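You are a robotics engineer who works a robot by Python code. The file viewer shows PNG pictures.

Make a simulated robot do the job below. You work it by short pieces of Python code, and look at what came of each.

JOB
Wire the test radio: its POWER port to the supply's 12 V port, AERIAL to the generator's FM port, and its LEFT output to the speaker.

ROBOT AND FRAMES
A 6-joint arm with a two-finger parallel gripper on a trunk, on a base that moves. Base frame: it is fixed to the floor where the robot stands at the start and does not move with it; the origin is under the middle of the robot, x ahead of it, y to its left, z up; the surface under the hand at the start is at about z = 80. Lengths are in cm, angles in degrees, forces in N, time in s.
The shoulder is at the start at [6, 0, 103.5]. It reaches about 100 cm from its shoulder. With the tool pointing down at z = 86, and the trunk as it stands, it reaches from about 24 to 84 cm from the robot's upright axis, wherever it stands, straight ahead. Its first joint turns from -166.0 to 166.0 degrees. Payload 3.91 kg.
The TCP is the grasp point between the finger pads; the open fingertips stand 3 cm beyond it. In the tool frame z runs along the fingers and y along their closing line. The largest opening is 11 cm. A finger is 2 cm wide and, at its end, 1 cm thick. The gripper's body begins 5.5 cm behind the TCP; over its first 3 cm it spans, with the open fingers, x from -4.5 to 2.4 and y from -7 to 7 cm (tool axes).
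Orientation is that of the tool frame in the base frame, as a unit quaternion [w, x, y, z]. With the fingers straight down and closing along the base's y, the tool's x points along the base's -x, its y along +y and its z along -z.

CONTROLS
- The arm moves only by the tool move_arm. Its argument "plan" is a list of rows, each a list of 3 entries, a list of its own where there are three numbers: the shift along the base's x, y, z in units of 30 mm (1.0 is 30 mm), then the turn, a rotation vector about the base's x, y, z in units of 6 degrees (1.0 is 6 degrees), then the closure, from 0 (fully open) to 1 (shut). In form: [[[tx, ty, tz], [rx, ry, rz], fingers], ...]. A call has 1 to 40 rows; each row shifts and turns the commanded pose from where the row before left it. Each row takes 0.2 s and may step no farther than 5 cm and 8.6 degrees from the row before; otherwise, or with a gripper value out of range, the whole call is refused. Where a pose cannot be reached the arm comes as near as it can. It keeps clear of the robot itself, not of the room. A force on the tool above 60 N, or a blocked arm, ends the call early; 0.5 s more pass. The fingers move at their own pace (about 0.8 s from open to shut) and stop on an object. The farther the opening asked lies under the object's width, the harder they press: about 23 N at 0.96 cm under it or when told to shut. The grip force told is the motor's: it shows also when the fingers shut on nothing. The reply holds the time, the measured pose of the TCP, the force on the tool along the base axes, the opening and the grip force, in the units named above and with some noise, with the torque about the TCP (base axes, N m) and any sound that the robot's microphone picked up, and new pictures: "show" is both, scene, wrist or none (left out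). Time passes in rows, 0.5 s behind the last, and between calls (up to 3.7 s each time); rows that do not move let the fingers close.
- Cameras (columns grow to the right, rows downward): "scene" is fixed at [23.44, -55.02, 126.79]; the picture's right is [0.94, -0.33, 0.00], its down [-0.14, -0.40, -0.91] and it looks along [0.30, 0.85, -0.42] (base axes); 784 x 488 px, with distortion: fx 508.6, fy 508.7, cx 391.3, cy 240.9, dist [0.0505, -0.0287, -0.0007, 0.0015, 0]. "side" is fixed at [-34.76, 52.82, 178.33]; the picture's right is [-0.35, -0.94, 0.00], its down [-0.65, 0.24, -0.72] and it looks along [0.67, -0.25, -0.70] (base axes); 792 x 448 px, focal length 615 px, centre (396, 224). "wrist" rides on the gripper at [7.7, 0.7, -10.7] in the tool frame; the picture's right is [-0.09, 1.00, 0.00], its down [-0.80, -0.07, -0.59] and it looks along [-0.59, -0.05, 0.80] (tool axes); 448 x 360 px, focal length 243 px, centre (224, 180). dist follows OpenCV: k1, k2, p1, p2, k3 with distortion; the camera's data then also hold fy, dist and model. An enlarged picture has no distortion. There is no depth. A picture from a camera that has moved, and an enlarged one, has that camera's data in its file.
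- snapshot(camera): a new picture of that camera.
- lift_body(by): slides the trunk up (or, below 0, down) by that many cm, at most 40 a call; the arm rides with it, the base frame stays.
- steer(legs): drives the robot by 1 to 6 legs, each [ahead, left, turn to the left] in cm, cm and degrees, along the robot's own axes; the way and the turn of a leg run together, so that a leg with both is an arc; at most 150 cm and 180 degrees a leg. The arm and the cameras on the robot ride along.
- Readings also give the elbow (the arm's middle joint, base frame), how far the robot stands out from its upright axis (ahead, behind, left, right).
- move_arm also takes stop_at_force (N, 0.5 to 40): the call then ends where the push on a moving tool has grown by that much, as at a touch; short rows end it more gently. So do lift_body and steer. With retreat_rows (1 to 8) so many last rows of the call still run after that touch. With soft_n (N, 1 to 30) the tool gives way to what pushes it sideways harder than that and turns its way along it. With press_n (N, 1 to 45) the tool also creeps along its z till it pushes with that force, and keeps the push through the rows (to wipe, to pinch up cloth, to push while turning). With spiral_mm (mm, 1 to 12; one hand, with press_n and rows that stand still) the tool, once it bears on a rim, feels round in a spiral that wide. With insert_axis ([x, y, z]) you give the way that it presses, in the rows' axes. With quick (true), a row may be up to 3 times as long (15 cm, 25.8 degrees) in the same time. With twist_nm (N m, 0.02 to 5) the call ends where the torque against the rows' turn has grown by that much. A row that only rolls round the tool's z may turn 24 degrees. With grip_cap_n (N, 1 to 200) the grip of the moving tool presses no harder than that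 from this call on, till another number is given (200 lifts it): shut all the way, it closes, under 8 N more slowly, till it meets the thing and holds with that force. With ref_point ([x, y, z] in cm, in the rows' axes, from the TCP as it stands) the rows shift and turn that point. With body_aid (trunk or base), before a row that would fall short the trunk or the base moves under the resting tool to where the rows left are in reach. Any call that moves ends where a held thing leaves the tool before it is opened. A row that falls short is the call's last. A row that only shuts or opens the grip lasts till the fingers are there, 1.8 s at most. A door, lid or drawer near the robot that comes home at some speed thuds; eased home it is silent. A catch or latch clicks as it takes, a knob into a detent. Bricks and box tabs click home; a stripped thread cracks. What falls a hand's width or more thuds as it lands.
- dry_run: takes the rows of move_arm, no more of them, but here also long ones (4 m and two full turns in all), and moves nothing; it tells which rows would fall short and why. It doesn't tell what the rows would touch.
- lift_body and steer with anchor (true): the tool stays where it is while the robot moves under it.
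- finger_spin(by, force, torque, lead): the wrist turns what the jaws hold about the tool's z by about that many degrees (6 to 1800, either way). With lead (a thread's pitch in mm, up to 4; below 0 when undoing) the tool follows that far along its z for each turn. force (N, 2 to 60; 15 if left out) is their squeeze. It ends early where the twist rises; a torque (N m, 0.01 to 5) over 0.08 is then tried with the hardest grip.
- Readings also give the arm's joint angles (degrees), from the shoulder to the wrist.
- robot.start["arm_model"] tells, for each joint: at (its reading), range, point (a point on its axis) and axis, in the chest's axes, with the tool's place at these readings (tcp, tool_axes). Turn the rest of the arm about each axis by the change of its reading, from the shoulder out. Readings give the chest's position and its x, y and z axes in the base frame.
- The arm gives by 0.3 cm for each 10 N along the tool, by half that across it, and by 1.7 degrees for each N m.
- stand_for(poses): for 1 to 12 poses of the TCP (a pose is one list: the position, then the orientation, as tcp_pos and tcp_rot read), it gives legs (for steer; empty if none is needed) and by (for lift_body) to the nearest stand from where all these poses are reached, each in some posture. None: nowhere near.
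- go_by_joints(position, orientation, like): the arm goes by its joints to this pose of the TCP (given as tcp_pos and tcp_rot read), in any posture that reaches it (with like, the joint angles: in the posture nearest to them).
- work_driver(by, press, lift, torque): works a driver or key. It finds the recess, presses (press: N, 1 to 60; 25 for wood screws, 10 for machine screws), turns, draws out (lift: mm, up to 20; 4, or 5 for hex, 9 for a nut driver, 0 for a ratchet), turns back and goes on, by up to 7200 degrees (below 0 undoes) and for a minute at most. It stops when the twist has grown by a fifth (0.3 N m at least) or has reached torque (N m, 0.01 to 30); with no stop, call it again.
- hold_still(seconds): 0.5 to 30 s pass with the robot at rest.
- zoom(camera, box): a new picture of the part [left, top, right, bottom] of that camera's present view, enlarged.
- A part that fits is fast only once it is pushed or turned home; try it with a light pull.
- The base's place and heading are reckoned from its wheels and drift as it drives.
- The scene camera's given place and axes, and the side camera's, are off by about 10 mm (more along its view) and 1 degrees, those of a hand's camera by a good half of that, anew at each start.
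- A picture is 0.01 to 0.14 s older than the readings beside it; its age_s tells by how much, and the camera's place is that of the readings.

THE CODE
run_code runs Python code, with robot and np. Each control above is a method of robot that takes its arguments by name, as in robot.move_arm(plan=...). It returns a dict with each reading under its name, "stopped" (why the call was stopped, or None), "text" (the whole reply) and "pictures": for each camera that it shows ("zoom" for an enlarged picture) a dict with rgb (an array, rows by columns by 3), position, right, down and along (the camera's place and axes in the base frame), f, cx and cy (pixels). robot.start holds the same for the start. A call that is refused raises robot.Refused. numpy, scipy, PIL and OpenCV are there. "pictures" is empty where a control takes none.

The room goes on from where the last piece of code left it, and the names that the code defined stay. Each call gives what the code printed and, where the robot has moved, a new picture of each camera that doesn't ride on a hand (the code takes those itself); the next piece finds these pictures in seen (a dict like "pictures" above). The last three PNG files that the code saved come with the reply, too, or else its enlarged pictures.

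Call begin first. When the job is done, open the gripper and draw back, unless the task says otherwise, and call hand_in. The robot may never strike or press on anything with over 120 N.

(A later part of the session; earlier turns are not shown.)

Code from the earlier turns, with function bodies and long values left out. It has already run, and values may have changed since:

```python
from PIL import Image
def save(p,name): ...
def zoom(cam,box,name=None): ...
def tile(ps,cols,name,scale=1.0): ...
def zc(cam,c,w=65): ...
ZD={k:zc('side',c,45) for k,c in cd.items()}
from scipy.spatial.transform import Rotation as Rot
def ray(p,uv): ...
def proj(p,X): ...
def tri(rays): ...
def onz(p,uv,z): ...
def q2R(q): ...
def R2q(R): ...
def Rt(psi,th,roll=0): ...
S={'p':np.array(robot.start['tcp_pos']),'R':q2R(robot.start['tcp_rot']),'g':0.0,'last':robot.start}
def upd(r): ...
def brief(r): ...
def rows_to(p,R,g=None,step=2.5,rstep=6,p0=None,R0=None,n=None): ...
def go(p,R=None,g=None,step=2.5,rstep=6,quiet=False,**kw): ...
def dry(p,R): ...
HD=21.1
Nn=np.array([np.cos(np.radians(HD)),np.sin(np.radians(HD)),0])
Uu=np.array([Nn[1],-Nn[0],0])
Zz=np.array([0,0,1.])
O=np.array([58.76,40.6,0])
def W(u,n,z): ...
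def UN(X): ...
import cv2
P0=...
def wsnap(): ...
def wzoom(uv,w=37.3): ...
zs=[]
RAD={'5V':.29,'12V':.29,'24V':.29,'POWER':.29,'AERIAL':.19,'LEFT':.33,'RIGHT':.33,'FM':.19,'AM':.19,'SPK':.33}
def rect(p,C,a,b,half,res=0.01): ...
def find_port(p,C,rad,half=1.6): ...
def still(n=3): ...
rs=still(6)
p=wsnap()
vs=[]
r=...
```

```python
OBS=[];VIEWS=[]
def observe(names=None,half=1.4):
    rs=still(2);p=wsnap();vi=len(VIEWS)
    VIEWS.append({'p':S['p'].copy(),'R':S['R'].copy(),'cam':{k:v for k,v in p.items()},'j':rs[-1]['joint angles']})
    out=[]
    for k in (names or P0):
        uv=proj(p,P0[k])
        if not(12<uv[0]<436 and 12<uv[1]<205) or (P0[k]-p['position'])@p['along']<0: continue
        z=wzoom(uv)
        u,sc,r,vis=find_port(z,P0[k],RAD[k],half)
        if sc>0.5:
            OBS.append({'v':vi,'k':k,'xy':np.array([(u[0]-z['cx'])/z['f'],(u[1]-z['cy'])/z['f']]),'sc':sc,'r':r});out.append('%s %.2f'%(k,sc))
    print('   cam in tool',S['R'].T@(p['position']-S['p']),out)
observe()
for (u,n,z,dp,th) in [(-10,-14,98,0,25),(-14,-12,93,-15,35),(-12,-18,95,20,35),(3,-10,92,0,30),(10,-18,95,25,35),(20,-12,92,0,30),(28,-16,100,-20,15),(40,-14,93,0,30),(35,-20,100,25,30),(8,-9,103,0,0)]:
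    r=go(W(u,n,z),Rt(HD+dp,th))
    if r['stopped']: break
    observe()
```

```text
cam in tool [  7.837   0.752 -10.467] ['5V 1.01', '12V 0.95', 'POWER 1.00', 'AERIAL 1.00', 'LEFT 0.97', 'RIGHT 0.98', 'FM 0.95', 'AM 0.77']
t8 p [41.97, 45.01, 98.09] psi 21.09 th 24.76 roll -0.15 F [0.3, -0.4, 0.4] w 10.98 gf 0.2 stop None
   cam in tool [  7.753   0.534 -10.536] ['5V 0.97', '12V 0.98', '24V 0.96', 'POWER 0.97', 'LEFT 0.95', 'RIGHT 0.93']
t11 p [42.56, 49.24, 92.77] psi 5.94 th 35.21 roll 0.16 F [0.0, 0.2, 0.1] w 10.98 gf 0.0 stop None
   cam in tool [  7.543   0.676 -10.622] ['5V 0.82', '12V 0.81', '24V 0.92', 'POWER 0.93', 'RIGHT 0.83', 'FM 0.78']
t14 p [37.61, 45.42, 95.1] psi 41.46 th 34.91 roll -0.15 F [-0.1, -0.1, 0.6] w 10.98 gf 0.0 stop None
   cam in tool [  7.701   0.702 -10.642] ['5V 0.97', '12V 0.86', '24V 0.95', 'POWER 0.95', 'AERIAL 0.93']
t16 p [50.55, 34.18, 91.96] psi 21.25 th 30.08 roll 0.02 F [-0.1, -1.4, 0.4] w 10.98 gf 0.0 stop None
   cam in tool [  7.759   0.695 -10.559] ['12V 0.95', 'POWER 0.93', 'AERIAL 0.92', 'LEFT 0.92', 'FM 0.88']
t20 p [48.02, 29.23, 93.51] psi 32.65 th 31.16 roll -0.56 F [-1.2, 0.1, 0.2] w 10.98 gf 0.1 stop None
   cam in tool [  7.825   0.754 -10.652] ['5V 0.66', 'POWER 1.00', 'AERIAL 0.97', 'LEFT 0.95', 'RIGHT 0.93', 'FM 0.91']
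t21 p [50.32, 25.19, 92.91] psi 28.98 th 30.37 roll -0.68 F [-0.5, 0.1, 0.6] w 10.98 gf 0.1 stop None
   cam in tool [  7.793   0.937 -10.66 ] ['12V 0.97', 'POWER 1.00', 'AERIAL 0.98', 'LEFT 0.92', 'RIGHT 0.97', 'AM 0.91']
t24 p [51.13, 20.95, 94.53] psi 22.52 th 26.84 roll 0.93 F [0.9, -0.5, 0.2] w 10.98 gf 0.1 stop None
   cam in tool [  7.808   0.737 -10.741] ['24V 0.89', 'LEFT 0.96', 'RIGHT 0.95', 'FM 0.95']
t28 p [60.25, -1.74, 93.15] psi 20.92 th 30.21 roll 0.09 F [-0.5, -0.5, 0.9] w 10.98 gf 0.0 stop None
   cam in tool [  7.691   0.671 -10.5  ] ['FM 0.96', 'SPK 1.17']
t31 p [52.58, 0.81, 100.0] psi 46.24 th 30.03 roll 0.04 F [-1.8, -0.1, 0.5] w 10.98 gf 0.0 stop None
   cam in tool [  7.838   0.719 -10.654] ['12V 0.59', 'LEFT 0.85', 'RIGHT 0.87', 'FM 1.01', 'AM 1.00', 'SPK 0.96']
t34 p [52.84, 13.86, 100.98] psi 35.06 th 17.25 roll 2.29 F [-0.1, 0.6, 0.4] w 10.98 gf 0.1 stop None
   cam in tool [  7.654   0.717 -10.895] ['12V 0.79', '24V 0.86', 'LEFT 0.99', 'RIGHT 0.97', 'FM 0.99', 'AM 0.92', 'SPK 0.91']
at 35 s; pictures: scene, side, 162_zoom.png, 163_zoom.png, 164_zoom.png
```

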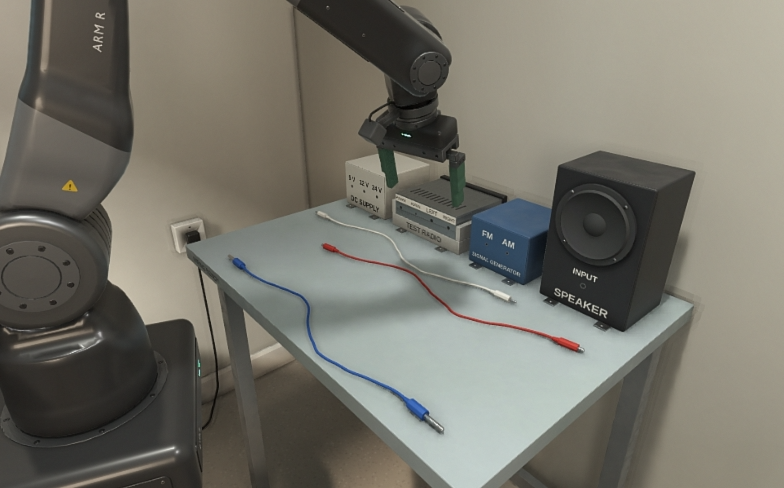

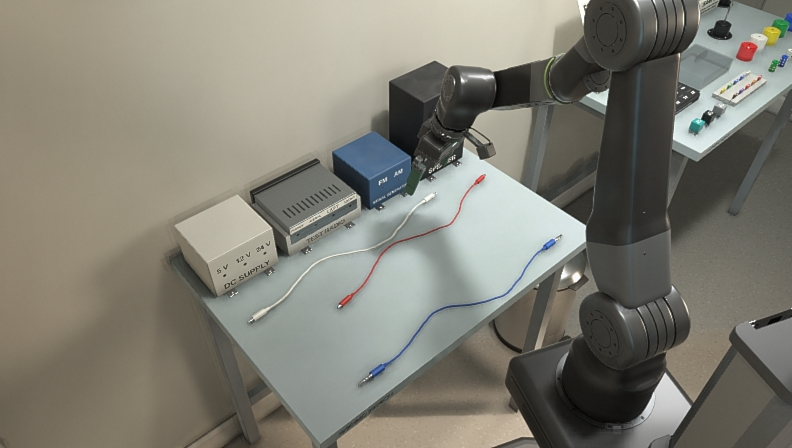

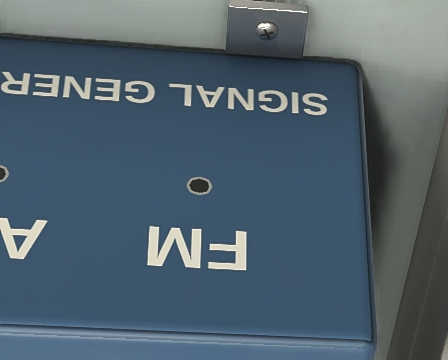

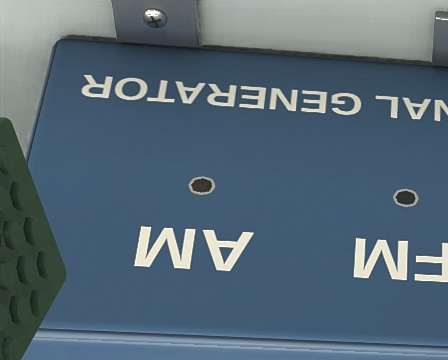

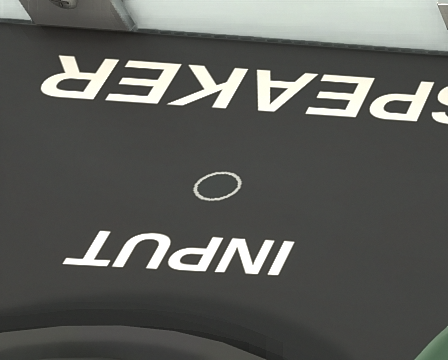

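```python
print(r['text'])
for v in VIEWS: print(v['j'],UN(v['p']))
dry(W(8,-9,103),Rt(HD,0))
dry(W(20,-12,92),Rt(HD,30))
from scipy.optimize import least_squares
keys=list(P0)
def camof(v,mode):
    c=v['cam'];Rc=np.stack([c['right'],c['down'],c['along']],1);U,_,Vt=np.linalg.svd(Rc);Rc=U@Vt
    if mode=='cam': return np.array(c['position']),Rc
    Rn=np.array([[-0.087,0.996,0.001],[-0.801,-0.07,-0.595],[-0.593,-0.052,0.804]]).T;U,_,Vt=np.linalg.svd(Rn);Rn=U@Vt
    return v['p']+v['R']@np.array([7.75,0.7,-10.65]),v['R']@Rn
def res(x,mode):
    out=[]
    dR=Rot.from_rotvec(x[3:6]).as_matrix()
    cams=[camof(v,mode) for v in VIEWS]
    for o in OBS:
        c,Rc=cams[o['v']];X=x[7+3*keys.index(o['k']):][:3]
        q=(Rc@dR).T@(X-(c+Rc@x[:3]))
        out+=list((q[:2]/q[2]*(1+x[6])-o['xy'])*q[2])
    return np.array(out)
x0=np.concatenate([np.zeros(7)]+[P0[k] for k in keys])
SOL={}
for mode in ['cam','tcp']:
    s=least_squares(res,x0,args=(mode,),loss='soft_l1',f_scale=0.03);SOL[mode]=s.x
    e=res(s.x,mode).reshape(-1,2)
    print(mode,'dpos',s.x[:3],'drot',np.degrees(s.x[3:6]),'df',s.x[6],'med err',np.median(np.linalg.norm(e,axis=1)))
    for k in keys: print('  ',k,s.x[7+3*keys.index(k):][:3],UN(s.x[7+3*keys.index(k):][:3]))
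    for vi in range(len(VIEWS)):
        m=[i for i,o in enumerate(OBS) if o['v']==vi];print('  v',vi,np.median(e[m],0),np.abs(e[m]-np.median(e[m],0)).max())
```

```text
t: 33.7
tcp_pos: [52.84, 13.86, 100.98]
tcp_rot: [0.137, -0.295, 0.944, 0.064]
contact_force: [-0.1, 0.6, 0.4]
wrist_torque: [0.04, -0.01, 0.01]
gripper_width: 10.98
finger_force: 0.1
joint angles: [-4.7, 27.2, 0.0, 97.8, -164.1, -42.3, 139.4]
elbow: [21.11, 1.05, 144.01]
out of reach, approached as far as the arm can: row 6 (row 6: joint 4 at its end (1 is at the shoulder); short by 1.3 cm and 3.0 degrees)
joints allow a turn about the tool's z of: [30.0, -310.0]
trunk travel left (down, up): [-45.0, 9.0]
robot x, y, heading: [-0.04, 0.04, -0.0]
stands out: [57.9, 28.0, 28.0, 28.0]
chest position: [0.13, -0.03, 103.51]
chest axes: [[1.0, 0.0, -0.0009], [0.0, 1.0, -0.0002], [0.0009, 0.0002, 1.0]]
[-46.9, 28.2, 0.0, 94.6, -13.7, 39.8, 35.1] [  5.275 -14.051 102.1  ]
[-62.7, 38.3, 0.0, 89.8, -28.1, 36.1, 62.1] [-10.153 -14.047  98.075]
[-66.5, 48.4, 0.0, 88.5, -55.1, 37.4, 103.9] [-13.874 -12.011  92.795]
[-59.7, 37.3, 0.0, 107.9, -83.7, 10.5, 98.8] [-12.105 -17.983  95.13 ]
[-45.1, 41.8, 0.0, 103.1, -59.1, 13.7, 79.4] [ 3.047 -9.938 91.99 ]
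[-30.6, 35.6, 0.0, 112.7, -122.6, -0.9, 120.6] [  6.76 -14.12  93.53]
[-24.4, 36.1, 0.0, 112.1, -130.7, -2.0, 126.4] [ 11.339 -13.449  92.89 ]
[-16.1, 32.6, 0.0, 107.0, -164.2, -14.2, 159.4] [ 15.585 -14.181  94.53 ]
[11.0, 39.3, 0.0, 105.5, -118.8, -17.8, 91.7] [ 40.038 -13.852  93.145]
[16.1, 27.0, 0.0, 109.5, -134.0, -38.0, 82.1] [ 34.914 -20.075  99.995]
[-4.7, 27.2, 0.0, 97.8, -164.1, -42.3, 139.4] [ 22.818 -15.145 100.985]
would fall short: row 1, 2, 4, 6 (row 1: joint 4 at its end (1 is at the shoulder); short by 1.3 cm and 3.0 degrees; another posture of the arm reaches the last pose; with body_aid the robot looks for a place from which the rows are in reach)
would fall short: row 4 (row 4: the arm can't take that pose from this posture; short by 0.5 cm and 1.0 degrees; another posture of the arm reaches the last pose; with body_aid the robot looks for a place from which the rows are in reach)
cam dpos [0.13  0.215 0.642] drot [ 0.317 -0.053 -0.053] df -0.009569012397729938 med err 0.0452199008505135
   5V [52.874 56.84  85.3  ] [-17.271   0.355  85.3  ]
   12V [54.591 52.517 85.285] [-12.619   0.401  85.285]
   24V [56.301 48.205 85.271] [-7.98   0.444 85.271]
   POWER [59.365 40.561 85.192] [ 0.254  0.55  85.192]
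   AERIAL [61.264 36.294 85.045] [ 4.918  0.786 85.045]
   LEFT [62.834 31.84  85.122] [ 9.639  0.647 85.122]
   RIGHT [64.571 27.452 85.111] [14.358  0.688 85.111]
   FM [68.114 18.517 85.047] [23.97   0.777 85.047]
   AM [69.907 14.142 84.986] [28.697  0.875 84.986]
   SPK [75.201  0.469 85.067] [43.359  0.892 85.067]
  v 0 [-0.014  0.059] 0.046499707205968674
  v 1 [ 0.054 -0.025] 0.028456656753697126
  v 2 [-0.002 -0.037] 0.0897020817748675
  v 3 [-0.109  0.03 ] 0.07715877386658415
  v 4 [0.014 0.009] 0.11041854697237917
  v 5 [0.036 0.008] 0.025019914839519007
  v 6 [-0.015 -0.009] 0.024949345984265132
  v 7 [-0.032  0.042] 0.030624966143248965
  v 8 [-0.02  -0.072] 0.047426367699353086
  v 9 [0.007 0.009] 0.05219212748120501
  v 10 [ 0.029 -0.11 ] 0.1034744722872188
tcp dpos [ 0.783 -0.307  0.452] drot [ 0.552 -0.408 -0.105] df 0.0023795236144827756 med err 0.05047090712260707
   5V [52.802 57.451 84.548] [-17.866   0.507  84.548]
   12V [54.53  53.087 84.5  ] [-13.173   0.549  84.5  ]
   24V [56.219 48.67  84.445] [-8.444  0.535 84.445]
   POWER [59.239 40.992 84.497] [-0.194  0.588 84.497]
   AERIAL [60.955 36.598 84.492] [ 4.524  0.608 84.492]
   LEFT [62.6   32.197 84.527] [ 9.222  0.557 84.527]
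   RIGHT [64.296 27.799 84.496] [13.936  0.557 84.496]
   FM [67.784 18.856 84.508] [23.535  0.591 84.508]
   AM [69.42  14.43  84.519] [28.253  0.524 84.519]
   SPK [74.519  0.777 84.647] [42.826  0.366 84.647]
  v 0 [-0.012 -0.015] 0.04344347357910009
  v 1 [-0.042 -0.028] 0.06815718064665297
  v 2 [0.035 0.063] 0.06348710695082435
  v 3 [0.018 0.021] 0.07436033475274428
  v 4 [-0.1  -0.06] 0.024267308205223846
  v 5 [-0.008 -0.032] 0.0206511802063783
  v 6 [0.075 0.051] 0.06571194718835864
  v 7 [-0.018  0.047] 0.03129077022955475
  v 8 [ 0.007 -0.021] 0.004093250564493901
  v 9 [-0.022 -0.028] 0.02951008430877044
  v 10 [0.042 0.186] 0.08742310013738787
at 35 s; pictures: scene, side
```

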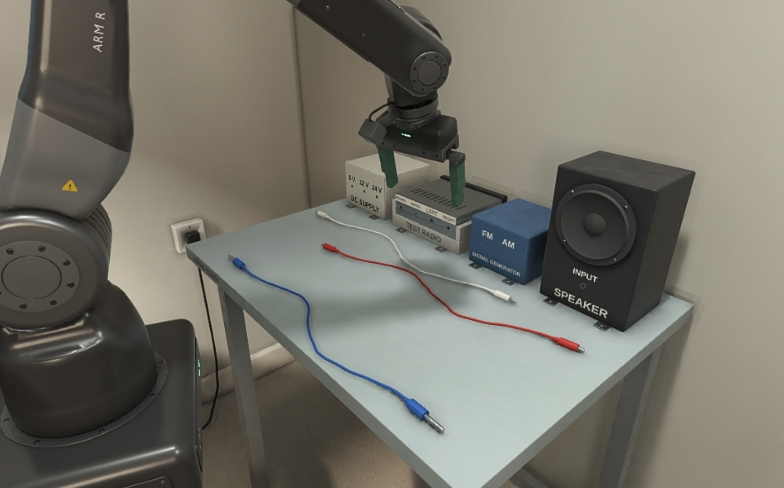

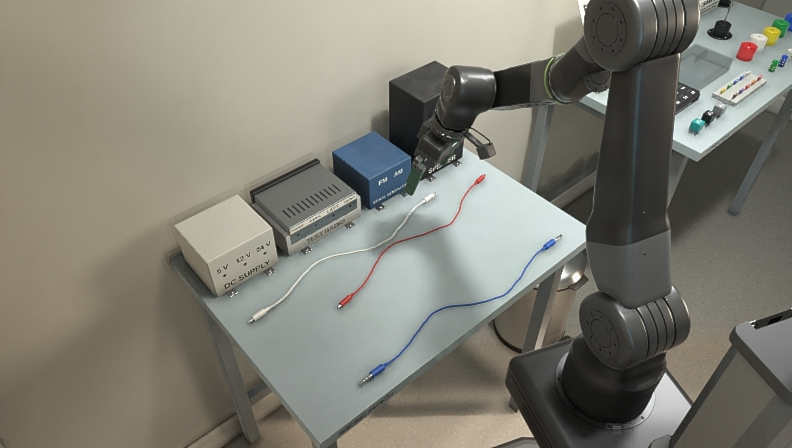

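```python
AM=robot.start['arm_model']
def fk(q,cz=103.57,full=False):
    R=np.eye(3);t=np.zeros(3);pts=[]
    for i in range(7):
        a=np.array(AM['axis'][i]);pt=np.array(AM['point'][i]);pts.append(R@pt+t)
        if np.linalg.norm(a)<0.5: continue
        Ri=Rot.from_rotvec(a/np.linalg.norm(a)*np.radians(q[i]-AM['at'][i])).as_matrix()
        t=R@(pt-Ri@pt)+t;R=R@Ri
    c=np.array([0.11,0.07,cz])
    out=(R@np.array(AM['tcp'])+t+c,R@np.array(AM['tool_axes']).T)
    return out+(np.array(pts)+c,) if full else out
def ik(p,R,q0=None,cz=103.57):
    if q0 is None: q0=[-np.degrees(np.arctan2(p[1],p[0]-6)),35,0,90,0,50,30]
    idx=[0,1,3,4,5,6]
    def f(x):
        q=np.zeros(7);q[idx]=x;pp,RR=fk(q,cz)
        return np.concatenate([pp-p,20*Rot.from_matrix(RR@R.T).as_rotvec()])
    s=least_squares(f,np.array(q0,float)[idx]);q=np.zeros(7);q[idx]=s.x
    return np.round(q,1),round(float(np.linalg.norm(s.fun)),2)
for v in VIEWS[:4]: print(fk(v['j'])[0]-v['p'])
for cz in [103.57,88]:
    print(cz)
    for nm,pp,RR in [('12V',W(-13,-1.5,87.5),Rt(HD,0)),('POW',W(0,-1.5,87.5),Rt(HD,0)),('FM',W(23.6,-1.5,87.5),Rt(HD,0)),('SPK',W(43,-3,87),Rt(HD,35)),('SPKpre',W(43,-10,87),Rt(HD,35)),('bR',W(42,-34,82.5),Rt(HD-90,35)),('bL',W(-7,-34,83),Rt(HD+90,0)),('rR',W(46,-9,83),Rt(HD-90,0)),('wL',W(-16,-9,83),Rt(HD+90,0))]:
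        print(' ',nm,*ik(pp,RR,cz=cz))
r=go([48,12,116],S['R']);print(r['joint angles'])
```

```text
[-0.023 -0.105  0.128]
[ 0.041 -0.219  0.062]
[ 0.044 -0.122  0.319]
[ 0.004 -0.172  0.229]
103.57
  12V [-53.6  67.    0.   43.1   0.   69.9  32.5] 0.0
  POW [-43.7  60.8   0.   56.5  -0.   62.7  22.6] 0.0
  FM [-22.8  57.9   0.   62.9  -0.   59.3   1.7] 0.0
  SPK [ -0.6  53.8   0.   75.1  33.5  21.2 -48.7] 0.0
  SPKpre [  3.4  48.7   0.   85.2  46.   19.2 -64.8] 0.0
  bR [   4.3   49.7    0.   128.4 -112.7   34.2  176.8] 0.0
  bL [-71.6  44.7   0.  107.7   0.1  27.7 -39.5] 0.0
  rR [-0.9 60.6  0.  66.3 -0.  53.2 69.8] 0.0
  wL [-59.3  64.5   0.   57.2   0.   58.3 -51.8] 0.0
88
  12V [-53.6  58.4   0.   34.5   0.   87.1  32.5] 0.0
  POW [-43.7  50.9   0.   49.   -0.   80.2  22.6] 0.0
  FM [-22.8  47.3   0.   55.7  -0.   77.1   1.7] 0.0
  SPK [ -1.4  40.    0.   72.6  19.3  35.7 -32.3] 0.0
  SPKpre [  1.7  33.2   0.   83.4  24.1  32.9 -39.5] 0.0
  bR [ -5.9  23.    0.  125.3 -61.4  39.1 126.5] 0.0
  bL [-71.6  24.5   0.  102.6   0.   52.9 -39.5] 0.0
  rR [-0.9 48.1  0.  61.9 -0.  70.1 69.8] 0.0
  wL [-59.3  53.    0.   52.5   0.   74.5 -51.8] 0.0
t36 p [48.71, 12.22, 113.94] psi 35.44 th 18.65 roll 4.50 F [-0.6, 0.4, 0.0] w 10.98 gf 0.0 stop None
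[-1.2, 12.8, 0.0, 93.5, -164.0, -61.3, 140.3]
at 36 s; pictures: scene, side
```

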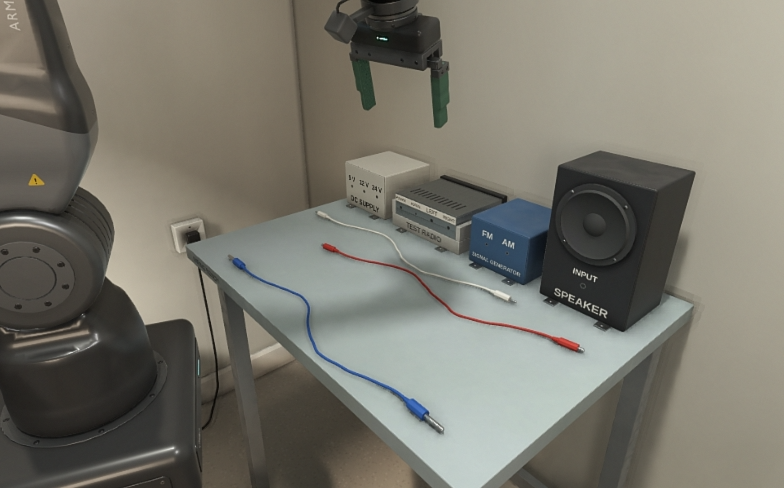

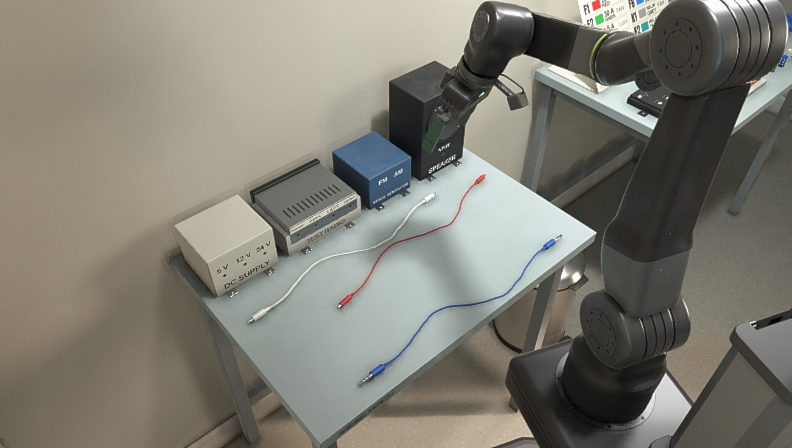

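```python
pt=np.array([46,14,118.]);Rr=Rt(HD,0)
q,_=ik(pt,Rr);print(q)
r=upd(robot.go_by_joints(position=list(pt),orientation=[float(a) for a in R2q(Rr)],like=[float(a) for a in q]));print(r['text'])
```

```text
[-28.2  15.1   0.   79.6  -0.   85.3   7.1]
t: 41.2
tcp_pos: [45.99, 14.06, 118.14]
tcp_rot: [0.0, -0.182, 0.983, -0.002]
contact_force: [1.2, 0.6, -0.2]
wrist_torque: [0.04, 0.0, 0.02]
gripper_width: 10.98
finger_force: 0.1
joint angles: [-28.3, 14.9, 0.0, 79.6, -0.2, 85.5, 7.4]
elbow: [11.2, 2.91, 146.49]
trunk travel left (down, up): [-45.0, 9.0]
robot x, y, heading: [-0.04, 0.04, -0.0]
stands out: [50.8, 28.0, 28.0, 28.0]
chest position: [0.09, 0.0, 103.57]
chest axes: [[1.0, 0.0, -0.0005], [0.0, 1.0, -0.0005], [0.0005, 0.0005, 1.0]]
at 41 s; pictures: scene, side
```

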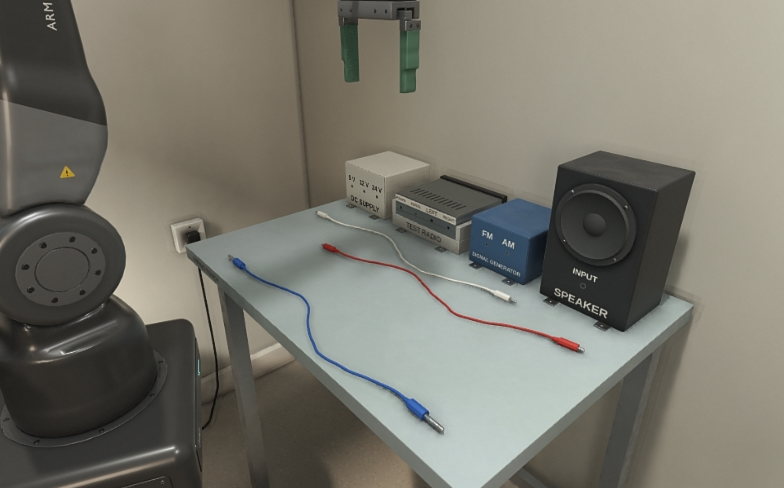

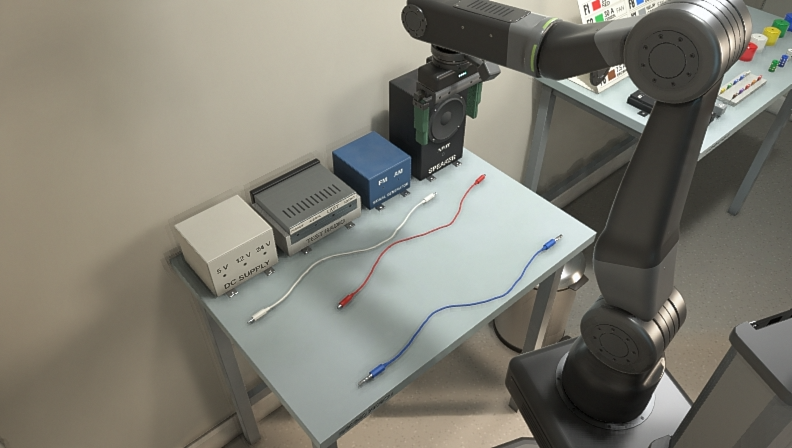

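```python
_go=go
def go(p,R=None,g=None,step=2.5,rstep=6,quiet=False,**kw):
    R=S['R'] if R is None else R
    if g is not None: S['g']=g
    rows=rows_to(p,R,None,step,rstep)
    while rows:
        r=upd(robot.move_arm(plan=rows[:40],**kw));rows=rows[40:]
        if r['stopped'] or 'out of reach' in r['text']: break
    extra=[l for l in r['text'].split('\n') if not any(l.startswith(s) for s in ['t:','tcp_','contact_force','wrist_torque','gripper_width','finger_force','joint angles','elbow','joints allow','trunk travel','robot x','stands out','chest'])]
    if not quiet or extra: brief(r)
    if extra: print('   ',extra)
    r['short']='out of reach' in r['text']
    return r
for (u,n,z,dp,th) in [(22,-11,93,0,0),(5,-10,93,0,0),(-10,-10,95,0,0),(-8,-14,98,-50,5),(8,-13,101,-65,10),(10,-13,101,65,10),(28,-14,100,50,5),(41,-15,96,0,10)]:
    r=go(W(u,n,z),Rt(HD+dp,th))
    if r['stopped'] or r['short']: break
    observe()
def fitall(mode,use=None,fixf=False):
    def rr(x):
        e=res(x,mode).reshape(-1,2)
        if use is not None: e=e*np.array([o['v'] in use for o in OBS])[:,None]
        return np.concatenate([e.ravel(),[x[6]*(1000 if fixf else 0)],1e-3*(x[7:]-x0[7:])])
    s=least_squares(rr,x0,loss='soft_l1',f_scale=0.03)
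    e=res(s.x,mode).reshape(-1,2)
    print(mode,'dpos',s.x[:3],'drot',np.degrees(s.x[3:6]),'df',s.x[6],'med err',np.median(np.linalg.norm(e,axis=1)))
    for k in keys: print('  ',k,UN(s.x[7+3*keys.index(k):][:3]))
    for vi in range(len(VIEWS)):
        m=[i for i,o in enumerate(OBS) if o['v']==vi]
        if m: print('  v',vi,np.median(e[m],0),'%.3f'%np.abs(e[m]-np.median(e[m],0)).max(),end=';')
    print()
    return s.x
for mode in ['cam','tcp']: SOL[mode]=fitall(mode)
```

```text
t44 p [56.48, 16.01, 92.84] psi 21.43 th 0.02 roll 0.11 F [0.2, -0.9, 0.5] w 10.98 gf 0.1 stop None
   cam in tool [  7.696   0.737 -10.552] []
t47 p [51.19, 32.41, 93.07] psi 20.98 th 0.09 roll -0.13 F [-0.4, -1.2, -0.6] w 10.98 gf 0.0 stop None
   cam in tool [  7.69    0.752 -10.625] ['12V 0.86']
t50 p [45.84, 46.41, 94.84] psi 20.85 th -0.23 roll 0.04 F [0.4, -0.2, 1.2] w 10.98 gf 0.1 stop None
   cam in tool [  7.641   0.582 -10.775] ['5V 0.85', '12V 0.93', '24V 0.93']
t54 p [42.89, 42.84, 98.03] psi -28.75 th 5.25 roll -0.19 F [-0.5, 0.5, -1.0] w 10.98 gf 0.0 stop None
   cam in tool [  7.907   0.78  -10.682] ['5V 0.91', '12V 0.92', 'POWER 0.90']
t56 p [49.48, 28.54, 101.01] psi -43.84 th 9.95 roll 0.17 F [0.3, 0.3, 0.4] w 10.98 gf 0.0 stop None
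   cam in tool [  7.759   0.707 -10.737] ['POWER 0.81', 'AERIAL 0.87', 'LEFT 0.83', 'RIGHT 0.79', 'FM 0.67']
t62 p [50.22, 26.4, 101.01] psi 86.10 th 9.90 roll 0.01 F [0.4, 0.2, -0.7] w 10.98 gf 0.0 stop None
   cam in tool [  7.686   0.86  -10.764] ['AERIAL 1.02', 'LEFT 1.06', 'RIGHT 0.91']
t66 p [55.57, 9.6, 100.02] psi 70.85 th 4.58 roll 0.12 F [0.8, -0.4, 0.0] w 10.98 gf 0.1 stop None
   cam in tool [  7.801   0.756 -10.666] ['FM 0.87', 'AM 0.90']
t69 p [59.64, -3.07, 96.05] psi 21.29 th 10.04 roll -0.02 F [0.3, -1.3, 1.0] w 10.98 gf 0.0 stop None
   cam in tool [  7.945   0.713 -10.749] ['SPK 0.94']
cam dpos [ 0.418 -0.035  0.87 ] drot [ 0.236 -0.239 -0.023] df -0.00997511147243196 med err 0.05530695601016573
   5V [-17.513   0.573  84.988]
   12V [-12.83    0.577  84.997]
   24V [-8.16   0.581 85.004]
   POWER [ 0.041  0.688 84.898]
   AERIAL [ 4.719  0.737 84.853]
   LEFT [ 9.43   0.741 84.857]
   RIGHT [14.143  0.764 84.85 ]
   FM [23.781  0.845 84.792]
   AM [28.472  0.869 84.755]
   SPK [43.129  0.789 84.847]
  v 0 [0.012 0.066] 0.037;  v 1 [ 0.079 -0.01 ] 0.041;  v 2 [ 0.02  -0.099] 0.064;  v 3 [-0.149  0.033] 0.036;  v 4 [0.006 0.004] 0.120;  v 5 [0.027 0.009] 0.042;  v 6 [-0.012 -0.011] 0.014;  v 7 [-0.017  0.035] 0.020;  v 8 [ 0.004 -0.12 ] 0.033;  v 9 [0.016 0.009] 0.028;  v 10 [ 0.026 -0.068] 0.070;  v 12 [0.005 0.   ] 0.000;  v 13 [ 0.004 -0.033] 0.014;  v 14 [-0.08   0.184] 0.068;  v 15 [-0.011 -0.009] 0.066;  v 16 [-0.055 -0.002] 0.040;  v 17 [-0.054 -0.017] 0.004;  v 18 [-0.003  0.059] 0.000;
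tcp dpos [0.494 0.33  0.418] drot [ 0.67  -0.215 -0.087] df 0.0016217129927230773 med err 0.060271390540344805
   5V [-17.58    0.536  85.188]
   12V [-12.941   0.606  85.123]
   24V [-8.274  0.727 84.971]
   POWER [-0.013  0.759 85.061]
   AERIAL [ 4.7    0.836 84.997]
   LEFT [ 9.419  0.803 85.025]
   RIGHT [14.131  0.781 85.019]
   FM [23.693  0.77  85.042]
   AM [28.375  0.691 85.093]
   SPK [42.956  0.734 85.109]
  v 0 [ 0.003 -0.037] 0.065;  v 1 [-0.022 -0.03 ] 0.096;  v 2 [0.11  0.105] 0.092;  v 3 [-0.029  0.016] 0.087;  v 4 [-0.038 -0.073] 0.048;  v 5 [-0.007 -0.034] 0.020;  v 6 [0.084 0.044] 0.052;  v 7 [0.003 0.049] 0.029;  v 8 [ 0.086 -0.015] 0.055;  v 9 [-0.06  -0.027] 0.105;  v 10 [0.026 0.142] 0.119;  v 12 [-0.078 -0.027] 0.000;  v 13 [-0.027  0.008] 0.030;  v 14 [ 0.145 -0.121] 0.053;  v 15 [-0.033  0.036] 0.037;  v 16 [0.012 0.033] 0.034;  v 17 [-0.021 -0.   ] 0.016;  v 18 [-0.026 -0.036] 0.000;
at 70 s; pictures: scene, side, 225_zoom.png, 226_zoom.png, 227_zoom.png
```

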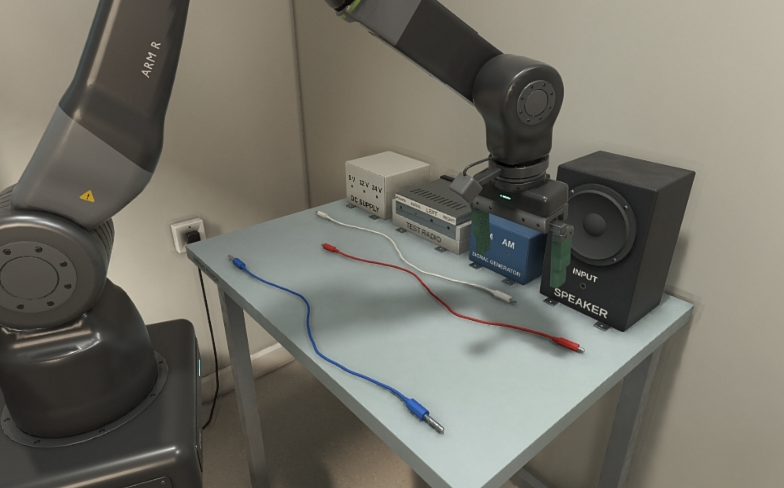

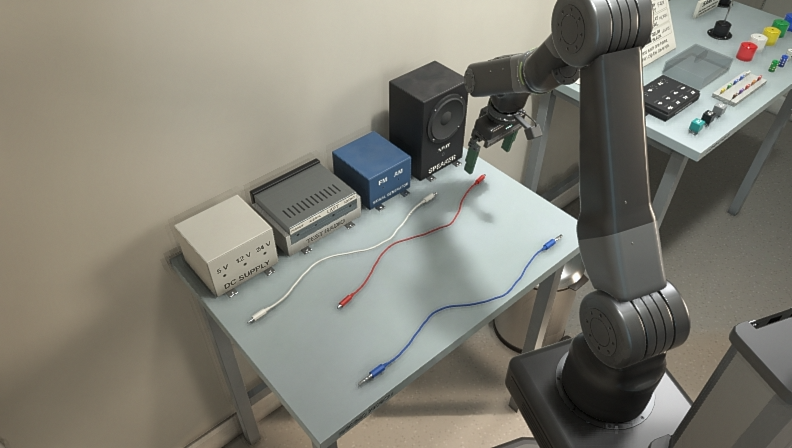

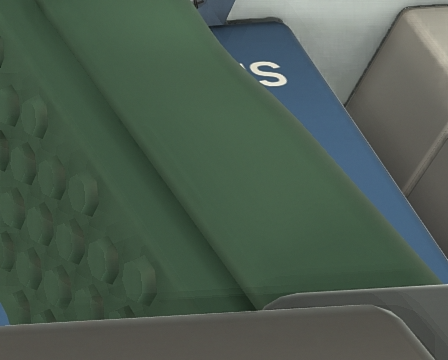

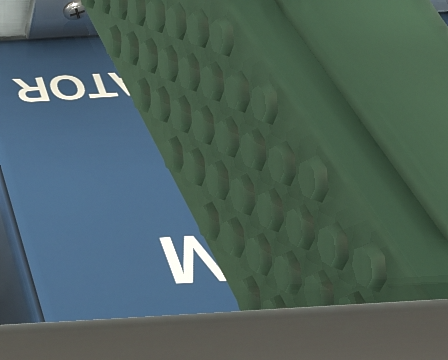

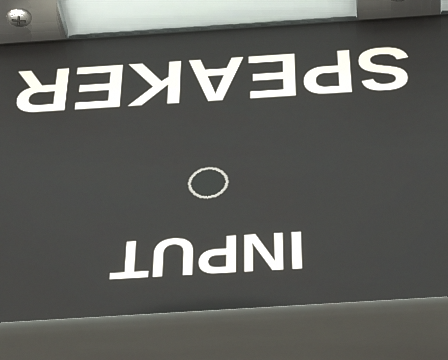

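```python
for k in keys:
    i=7+3*keys.index(k);X=(SOL['cam'][i:i+3]+SOL['tcp'][i:i+3])/2;X[2]=85.0;P0[k]=X
Rn=np.array([[-0.087,0.996,0.001],[-0.801,-0.07,-0.595],[-0.593,-0.052,0.804]]).T;U_,_,Vt_=np.linalg.svd(Rn);Rn=U_@Vt_
for m in SOL: print(m,np.array([7.75,0.7,-10.65])+Rn@SOL[m][:3])
xm=(SOL['cam']+SOL['tcp'])/2
HE={'c':np.array([7.75,0.7,-10.65])+Rn@xm[:3],'R':Rn@Rot.from_rotvec(xm[3:6]).as_matrix()}
def toolcam(z):
    return {'rgb':z['rgb'],'position':HE['c'],'right':HE['R'][:,0],'down':HE['R'][:,1],'along':HE['R'][:,2],'f':z['f'],'cx':z['cx'],'cy':z['cy']}
r=go(W(25,-22,94),Rt(HD,0))
FING=[]
def grip(g,n=5,**kw):
    S['g']=g
    r=upd(robot.move_arm(plan=[[[0,0,0],[0,0,0],float(g)]]*n,**kw));brief(r);return r
for g in [0,0.45,0.8,1.0]:
    r=grip(g);w=np.mean([x['gripper_width'] for x in still(3)]);p=wsnap()
    for sg in ([1,-1] if g<0.7 else [0]):
        uv=proj(toolcam(p),[0.5,sg*w/2,2.3]);z=wzoom(uv);FING.append((w,sg,z))
vis=[]
for w,sg,z in FING:
    im=cv2.resize(np.asarray(z['rgb']).astype(np.uint8),None,fx=1.5,fy=1.5,interpolation=cv2.INTER_CUBIC);tc=toolcam(z)
    for s in (1,-1):
        pts=proj(tc,np.array([[1,s*w/2,0],[1,s*w/2,3],[-1,s*w/2,3],[-1,s*w/2,0]]))*1.5
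        cv2.polylines(im,[np.int32(pts*16)],False,(255,0,0),1,cv2.LINE_AA,4)
        pts=proj(tc,np.array([[1,s*w/2,3],[1,s*(w/2+1),3],[1,s*(w/2+1),1]]))*1.5
        cv2.polylines(im,[np.int32(pts*16)],False,(255,255,0),1,cv2.LINE_AA,4)
    vis.append({'rgb':im});print(w,sg)
tile(vis,3,'a.png')
```

```text
cam [ 7.226  1.074 -9.93 ]
tcp [  7.195   1.148 -10.51 ]
t72 p [47.25, 9.19, 93.99] psi 20.98 th 0.34 roll -0.06 F [0.5, 0.0, -0.8] w 10.98 gf 0.1 stop None
t73 p [47.26, 9.19, 93.98] psi 20.98 th 0.34 roll -0.06 F [0.3, -0.3, -0.5] w 10.98 gf 0.1 stop None
t77 p [47.27, 9.21, 93.99] psi 20.87 th 0.00 roll 0.00 F [0.4, 0.0, -0.1] w 5.98 gf 0.0 stop None
t80 p [47.22, 9.19, 94.04] psi 20.87 th -0.02 roll -0.11 F [0.0, 0.7, 0.4] w 2.2 gf 0.1 stop None
t83 p [47.26, 9.21, 94.0] psi 20.87 th -0.13 roll -0.09 F [-0.3, 0.5, 0.4] w 0.01 gf 18.1 stop None
10.979999999999999 1
10.979999999999999 -1
5.98 1
5.98 -1
2.2 0
0.01 0
at 84 s; pictures: scene, side
```

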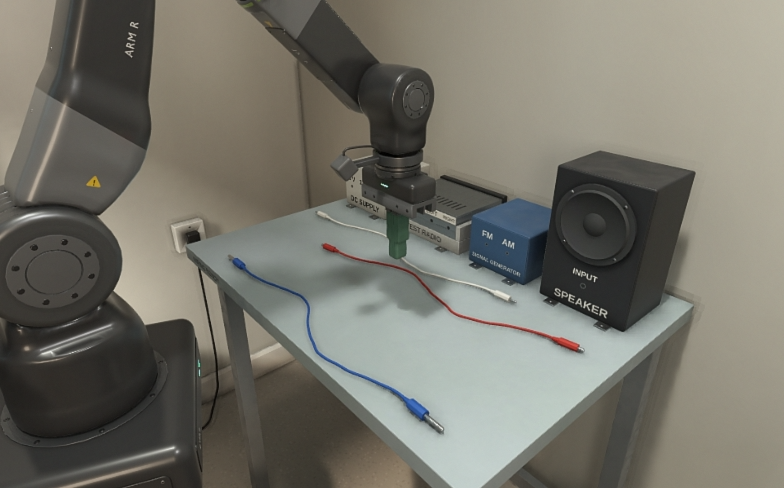

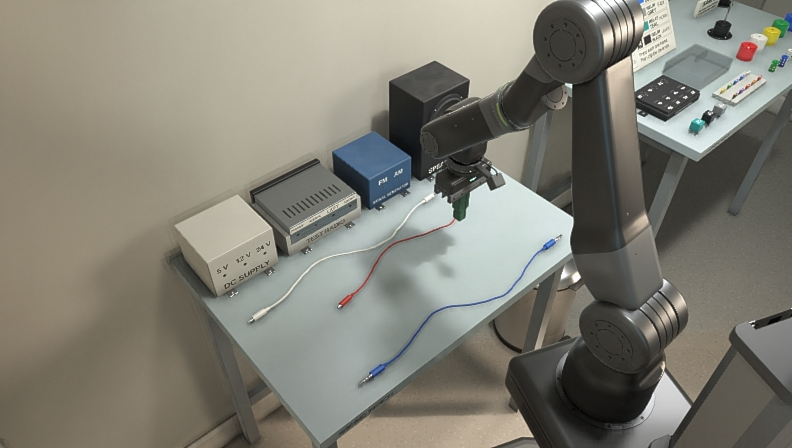

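View /workdir/runs/start0/a.png

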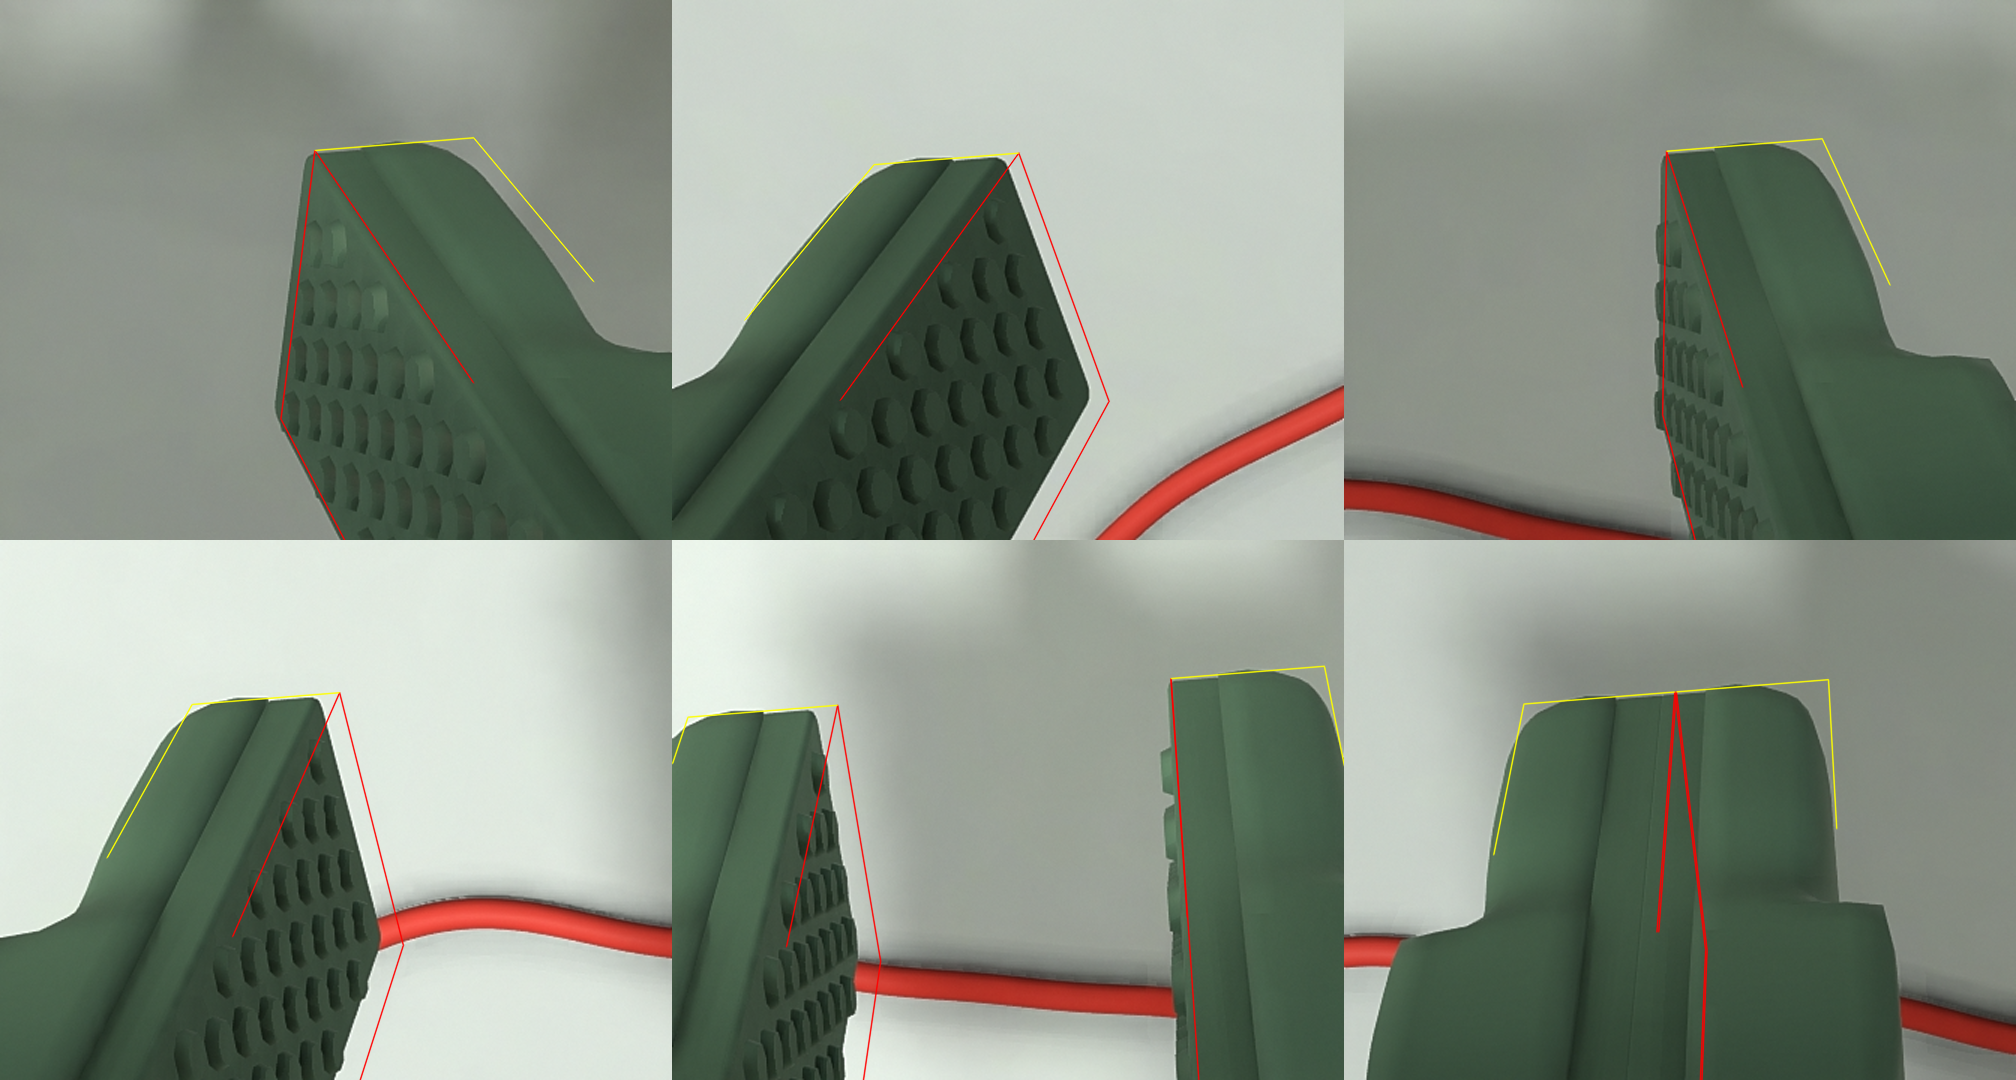

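```python
HE['c']=HE['c']+np.array([0,0.09,0])
def wcam(z,p=None,R=None):
    p=S['p'] if p is None else p;R=S['R'] if R is None else R
    Rc=R@HE['R']
    return {'rgb':z['rgb'],'position':p+R@HE['c'],'right':Rc[:,0],'down':Rc[:,1],'along':Rc[:,2],'f':z['f'],'cx':z['cx'],'cy':z['cy']}
def gopen(w): return 1-w/11.0
def topview(cam,C,psi,half=4,res=0.01,grid=True):
    a=np.radians(psi);d=np.array([np.cos(a),np.sin(a),0]);l=np.array([-d[1],d[0],0])
    im,s=rect(cam,np.asarray(C,float),d,-l,half,res)
    im=im.copy()
    if grid:
        for t in range(-int(half),int(half)+1):
            k=int(round((t+half)/res))
            for t2 in range(-int(half),int(half)+1):
                k2=int(round((t2+half)/res));cv2.drawMarker(im,(k,k2),(255,255,0) if (t or t2) else (0,255,0),cv2.MARKER_CROSS,7,1)
    return im
def look(C,psi,w=45,half=4,res=0.01):
    still(2);p=wsnap();z=wzoom(proj(wcam(p),C),w);c=wcam(z)
    return c,topview(c,C,psi,half,res)
a=onz(ZD['rL'],np.array([309,658-403])/0.9,80.6);b=onz(ZD['rL'],np.array([433,545-403])/0.9,80.6)
psi=np.degrees(np.arctan2(*(a-b)[1::-1]));C=(a+b)/2;print(psi,C,np.linalg.norm(a-b))
r=go([C[0],C[1],93],Rt(psi,0),g=gopen(5))
r=go([C[0],C[1],88],Rt(psi,0))
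c,im=look(C,psi,60);Image.fromarray(im).save('t.png');save(c,'w.png')
```

```text
120.96988607389066 [42.217 35.261 80.6  ] 4.709855500493688
t89 p [42.22, 35.31, 93.06] psi 121.18 th 0.47 roll -0.13 F [-0.5, 0.3, 0.4] w 4.96 gf 0.0 stop None
t90 p [42.12, 35.26, 87.85] psi 121.18 th 0.19 roll 0.37 F [0.7, 0.0, 0.0] w 4.96 gf 0.1 stop None
at 91 s; pictures: scene, side, t.png, w.png
```

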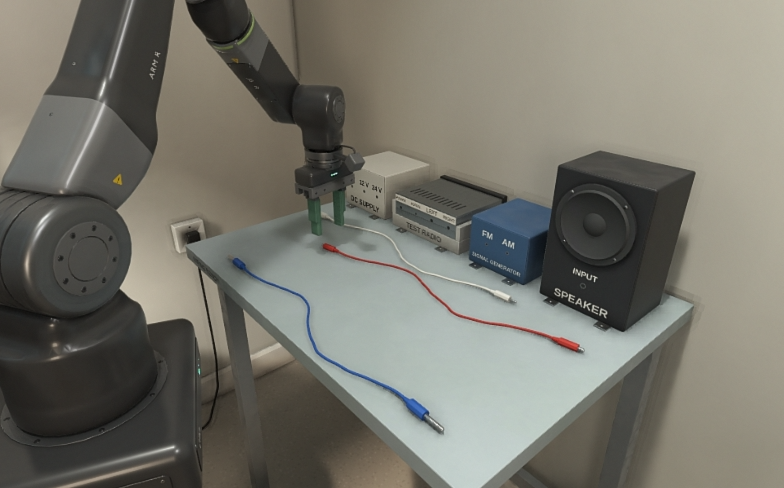

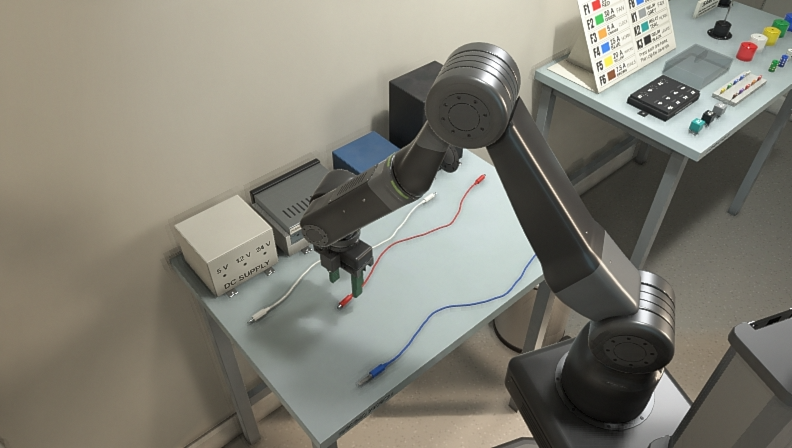

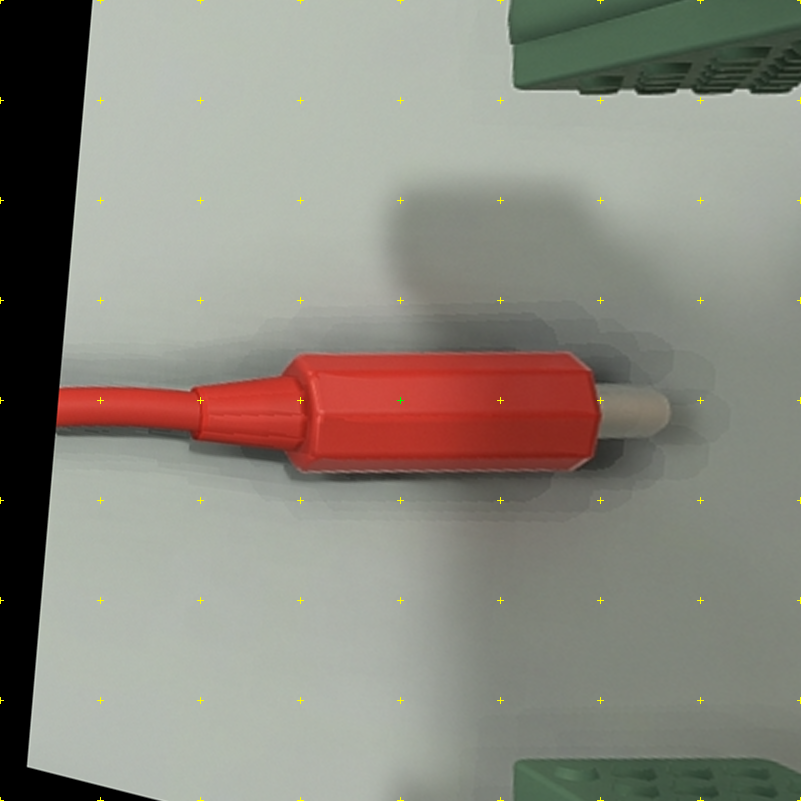

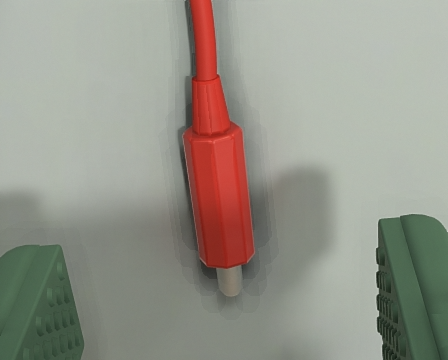

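```python
def dl(psi):
    a=np.radians(psi);return np.array([np.cos(a),np.sin(a),0]),np.array([-np.sin(a),np.cos(a),0])
d,l=dl(psi);G=C+0.0*d-0.11*l
r=go([G[0],G[1],84.2],Rt(psi,0),g=gopen(2.8))
r=go([G[0],G[1],84.0],Rt(psi,0))
r=go([G[0],G[1],82.5],Rt(psi,0),step=0.1,stop_at_force=3)
rs=still(2);brief(rs[-1]);print(rs[-1]['mean force'])
c,im=look(C,psi,45);Image.fromarray(im).save('t.png')
z=zc('scene',(330,243),45);save(z,'s.png')
```

```text
t92 p [42.3, 35.28, 84.24] psi 120.67 th -0.31 roll 0.09 F [0.3, 0.4, 0.3] w 2.78 gf 0.0 stop None
t93 p [42.45, 35.31, 83.88] psi 121.02 th 0.01 roll -0.26 F [0.2, 0.0, -0.2] w 2.78 gf 0.0 stop None
t96 p [42.28, 35.42, 82.93] psi 121.02 th 0.01 roll -0.26 F [0.4, -0.9, -0.1] w 2.78 gf 0.0 stop stopped in row 12: the force on the tool changed by as much as was asked; the commanded pose now lies on the row's line, as far along as the tool got
    ["stopped in row 12: the force on the tool changed by as much as was asked; the commanded pose now lies on the row's line, as far along as the tool got"]
t96 p [42.28, 35.41, 82.94] psi 121.02 th 0.01 roll -0.26 F [-0.5, 0.0, -0.9] w 2.78 gf 0.0 stop None
[-0.22, -0.12, 0.37]
at 98 s; pictures: scene, side, t.png, s.png
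```

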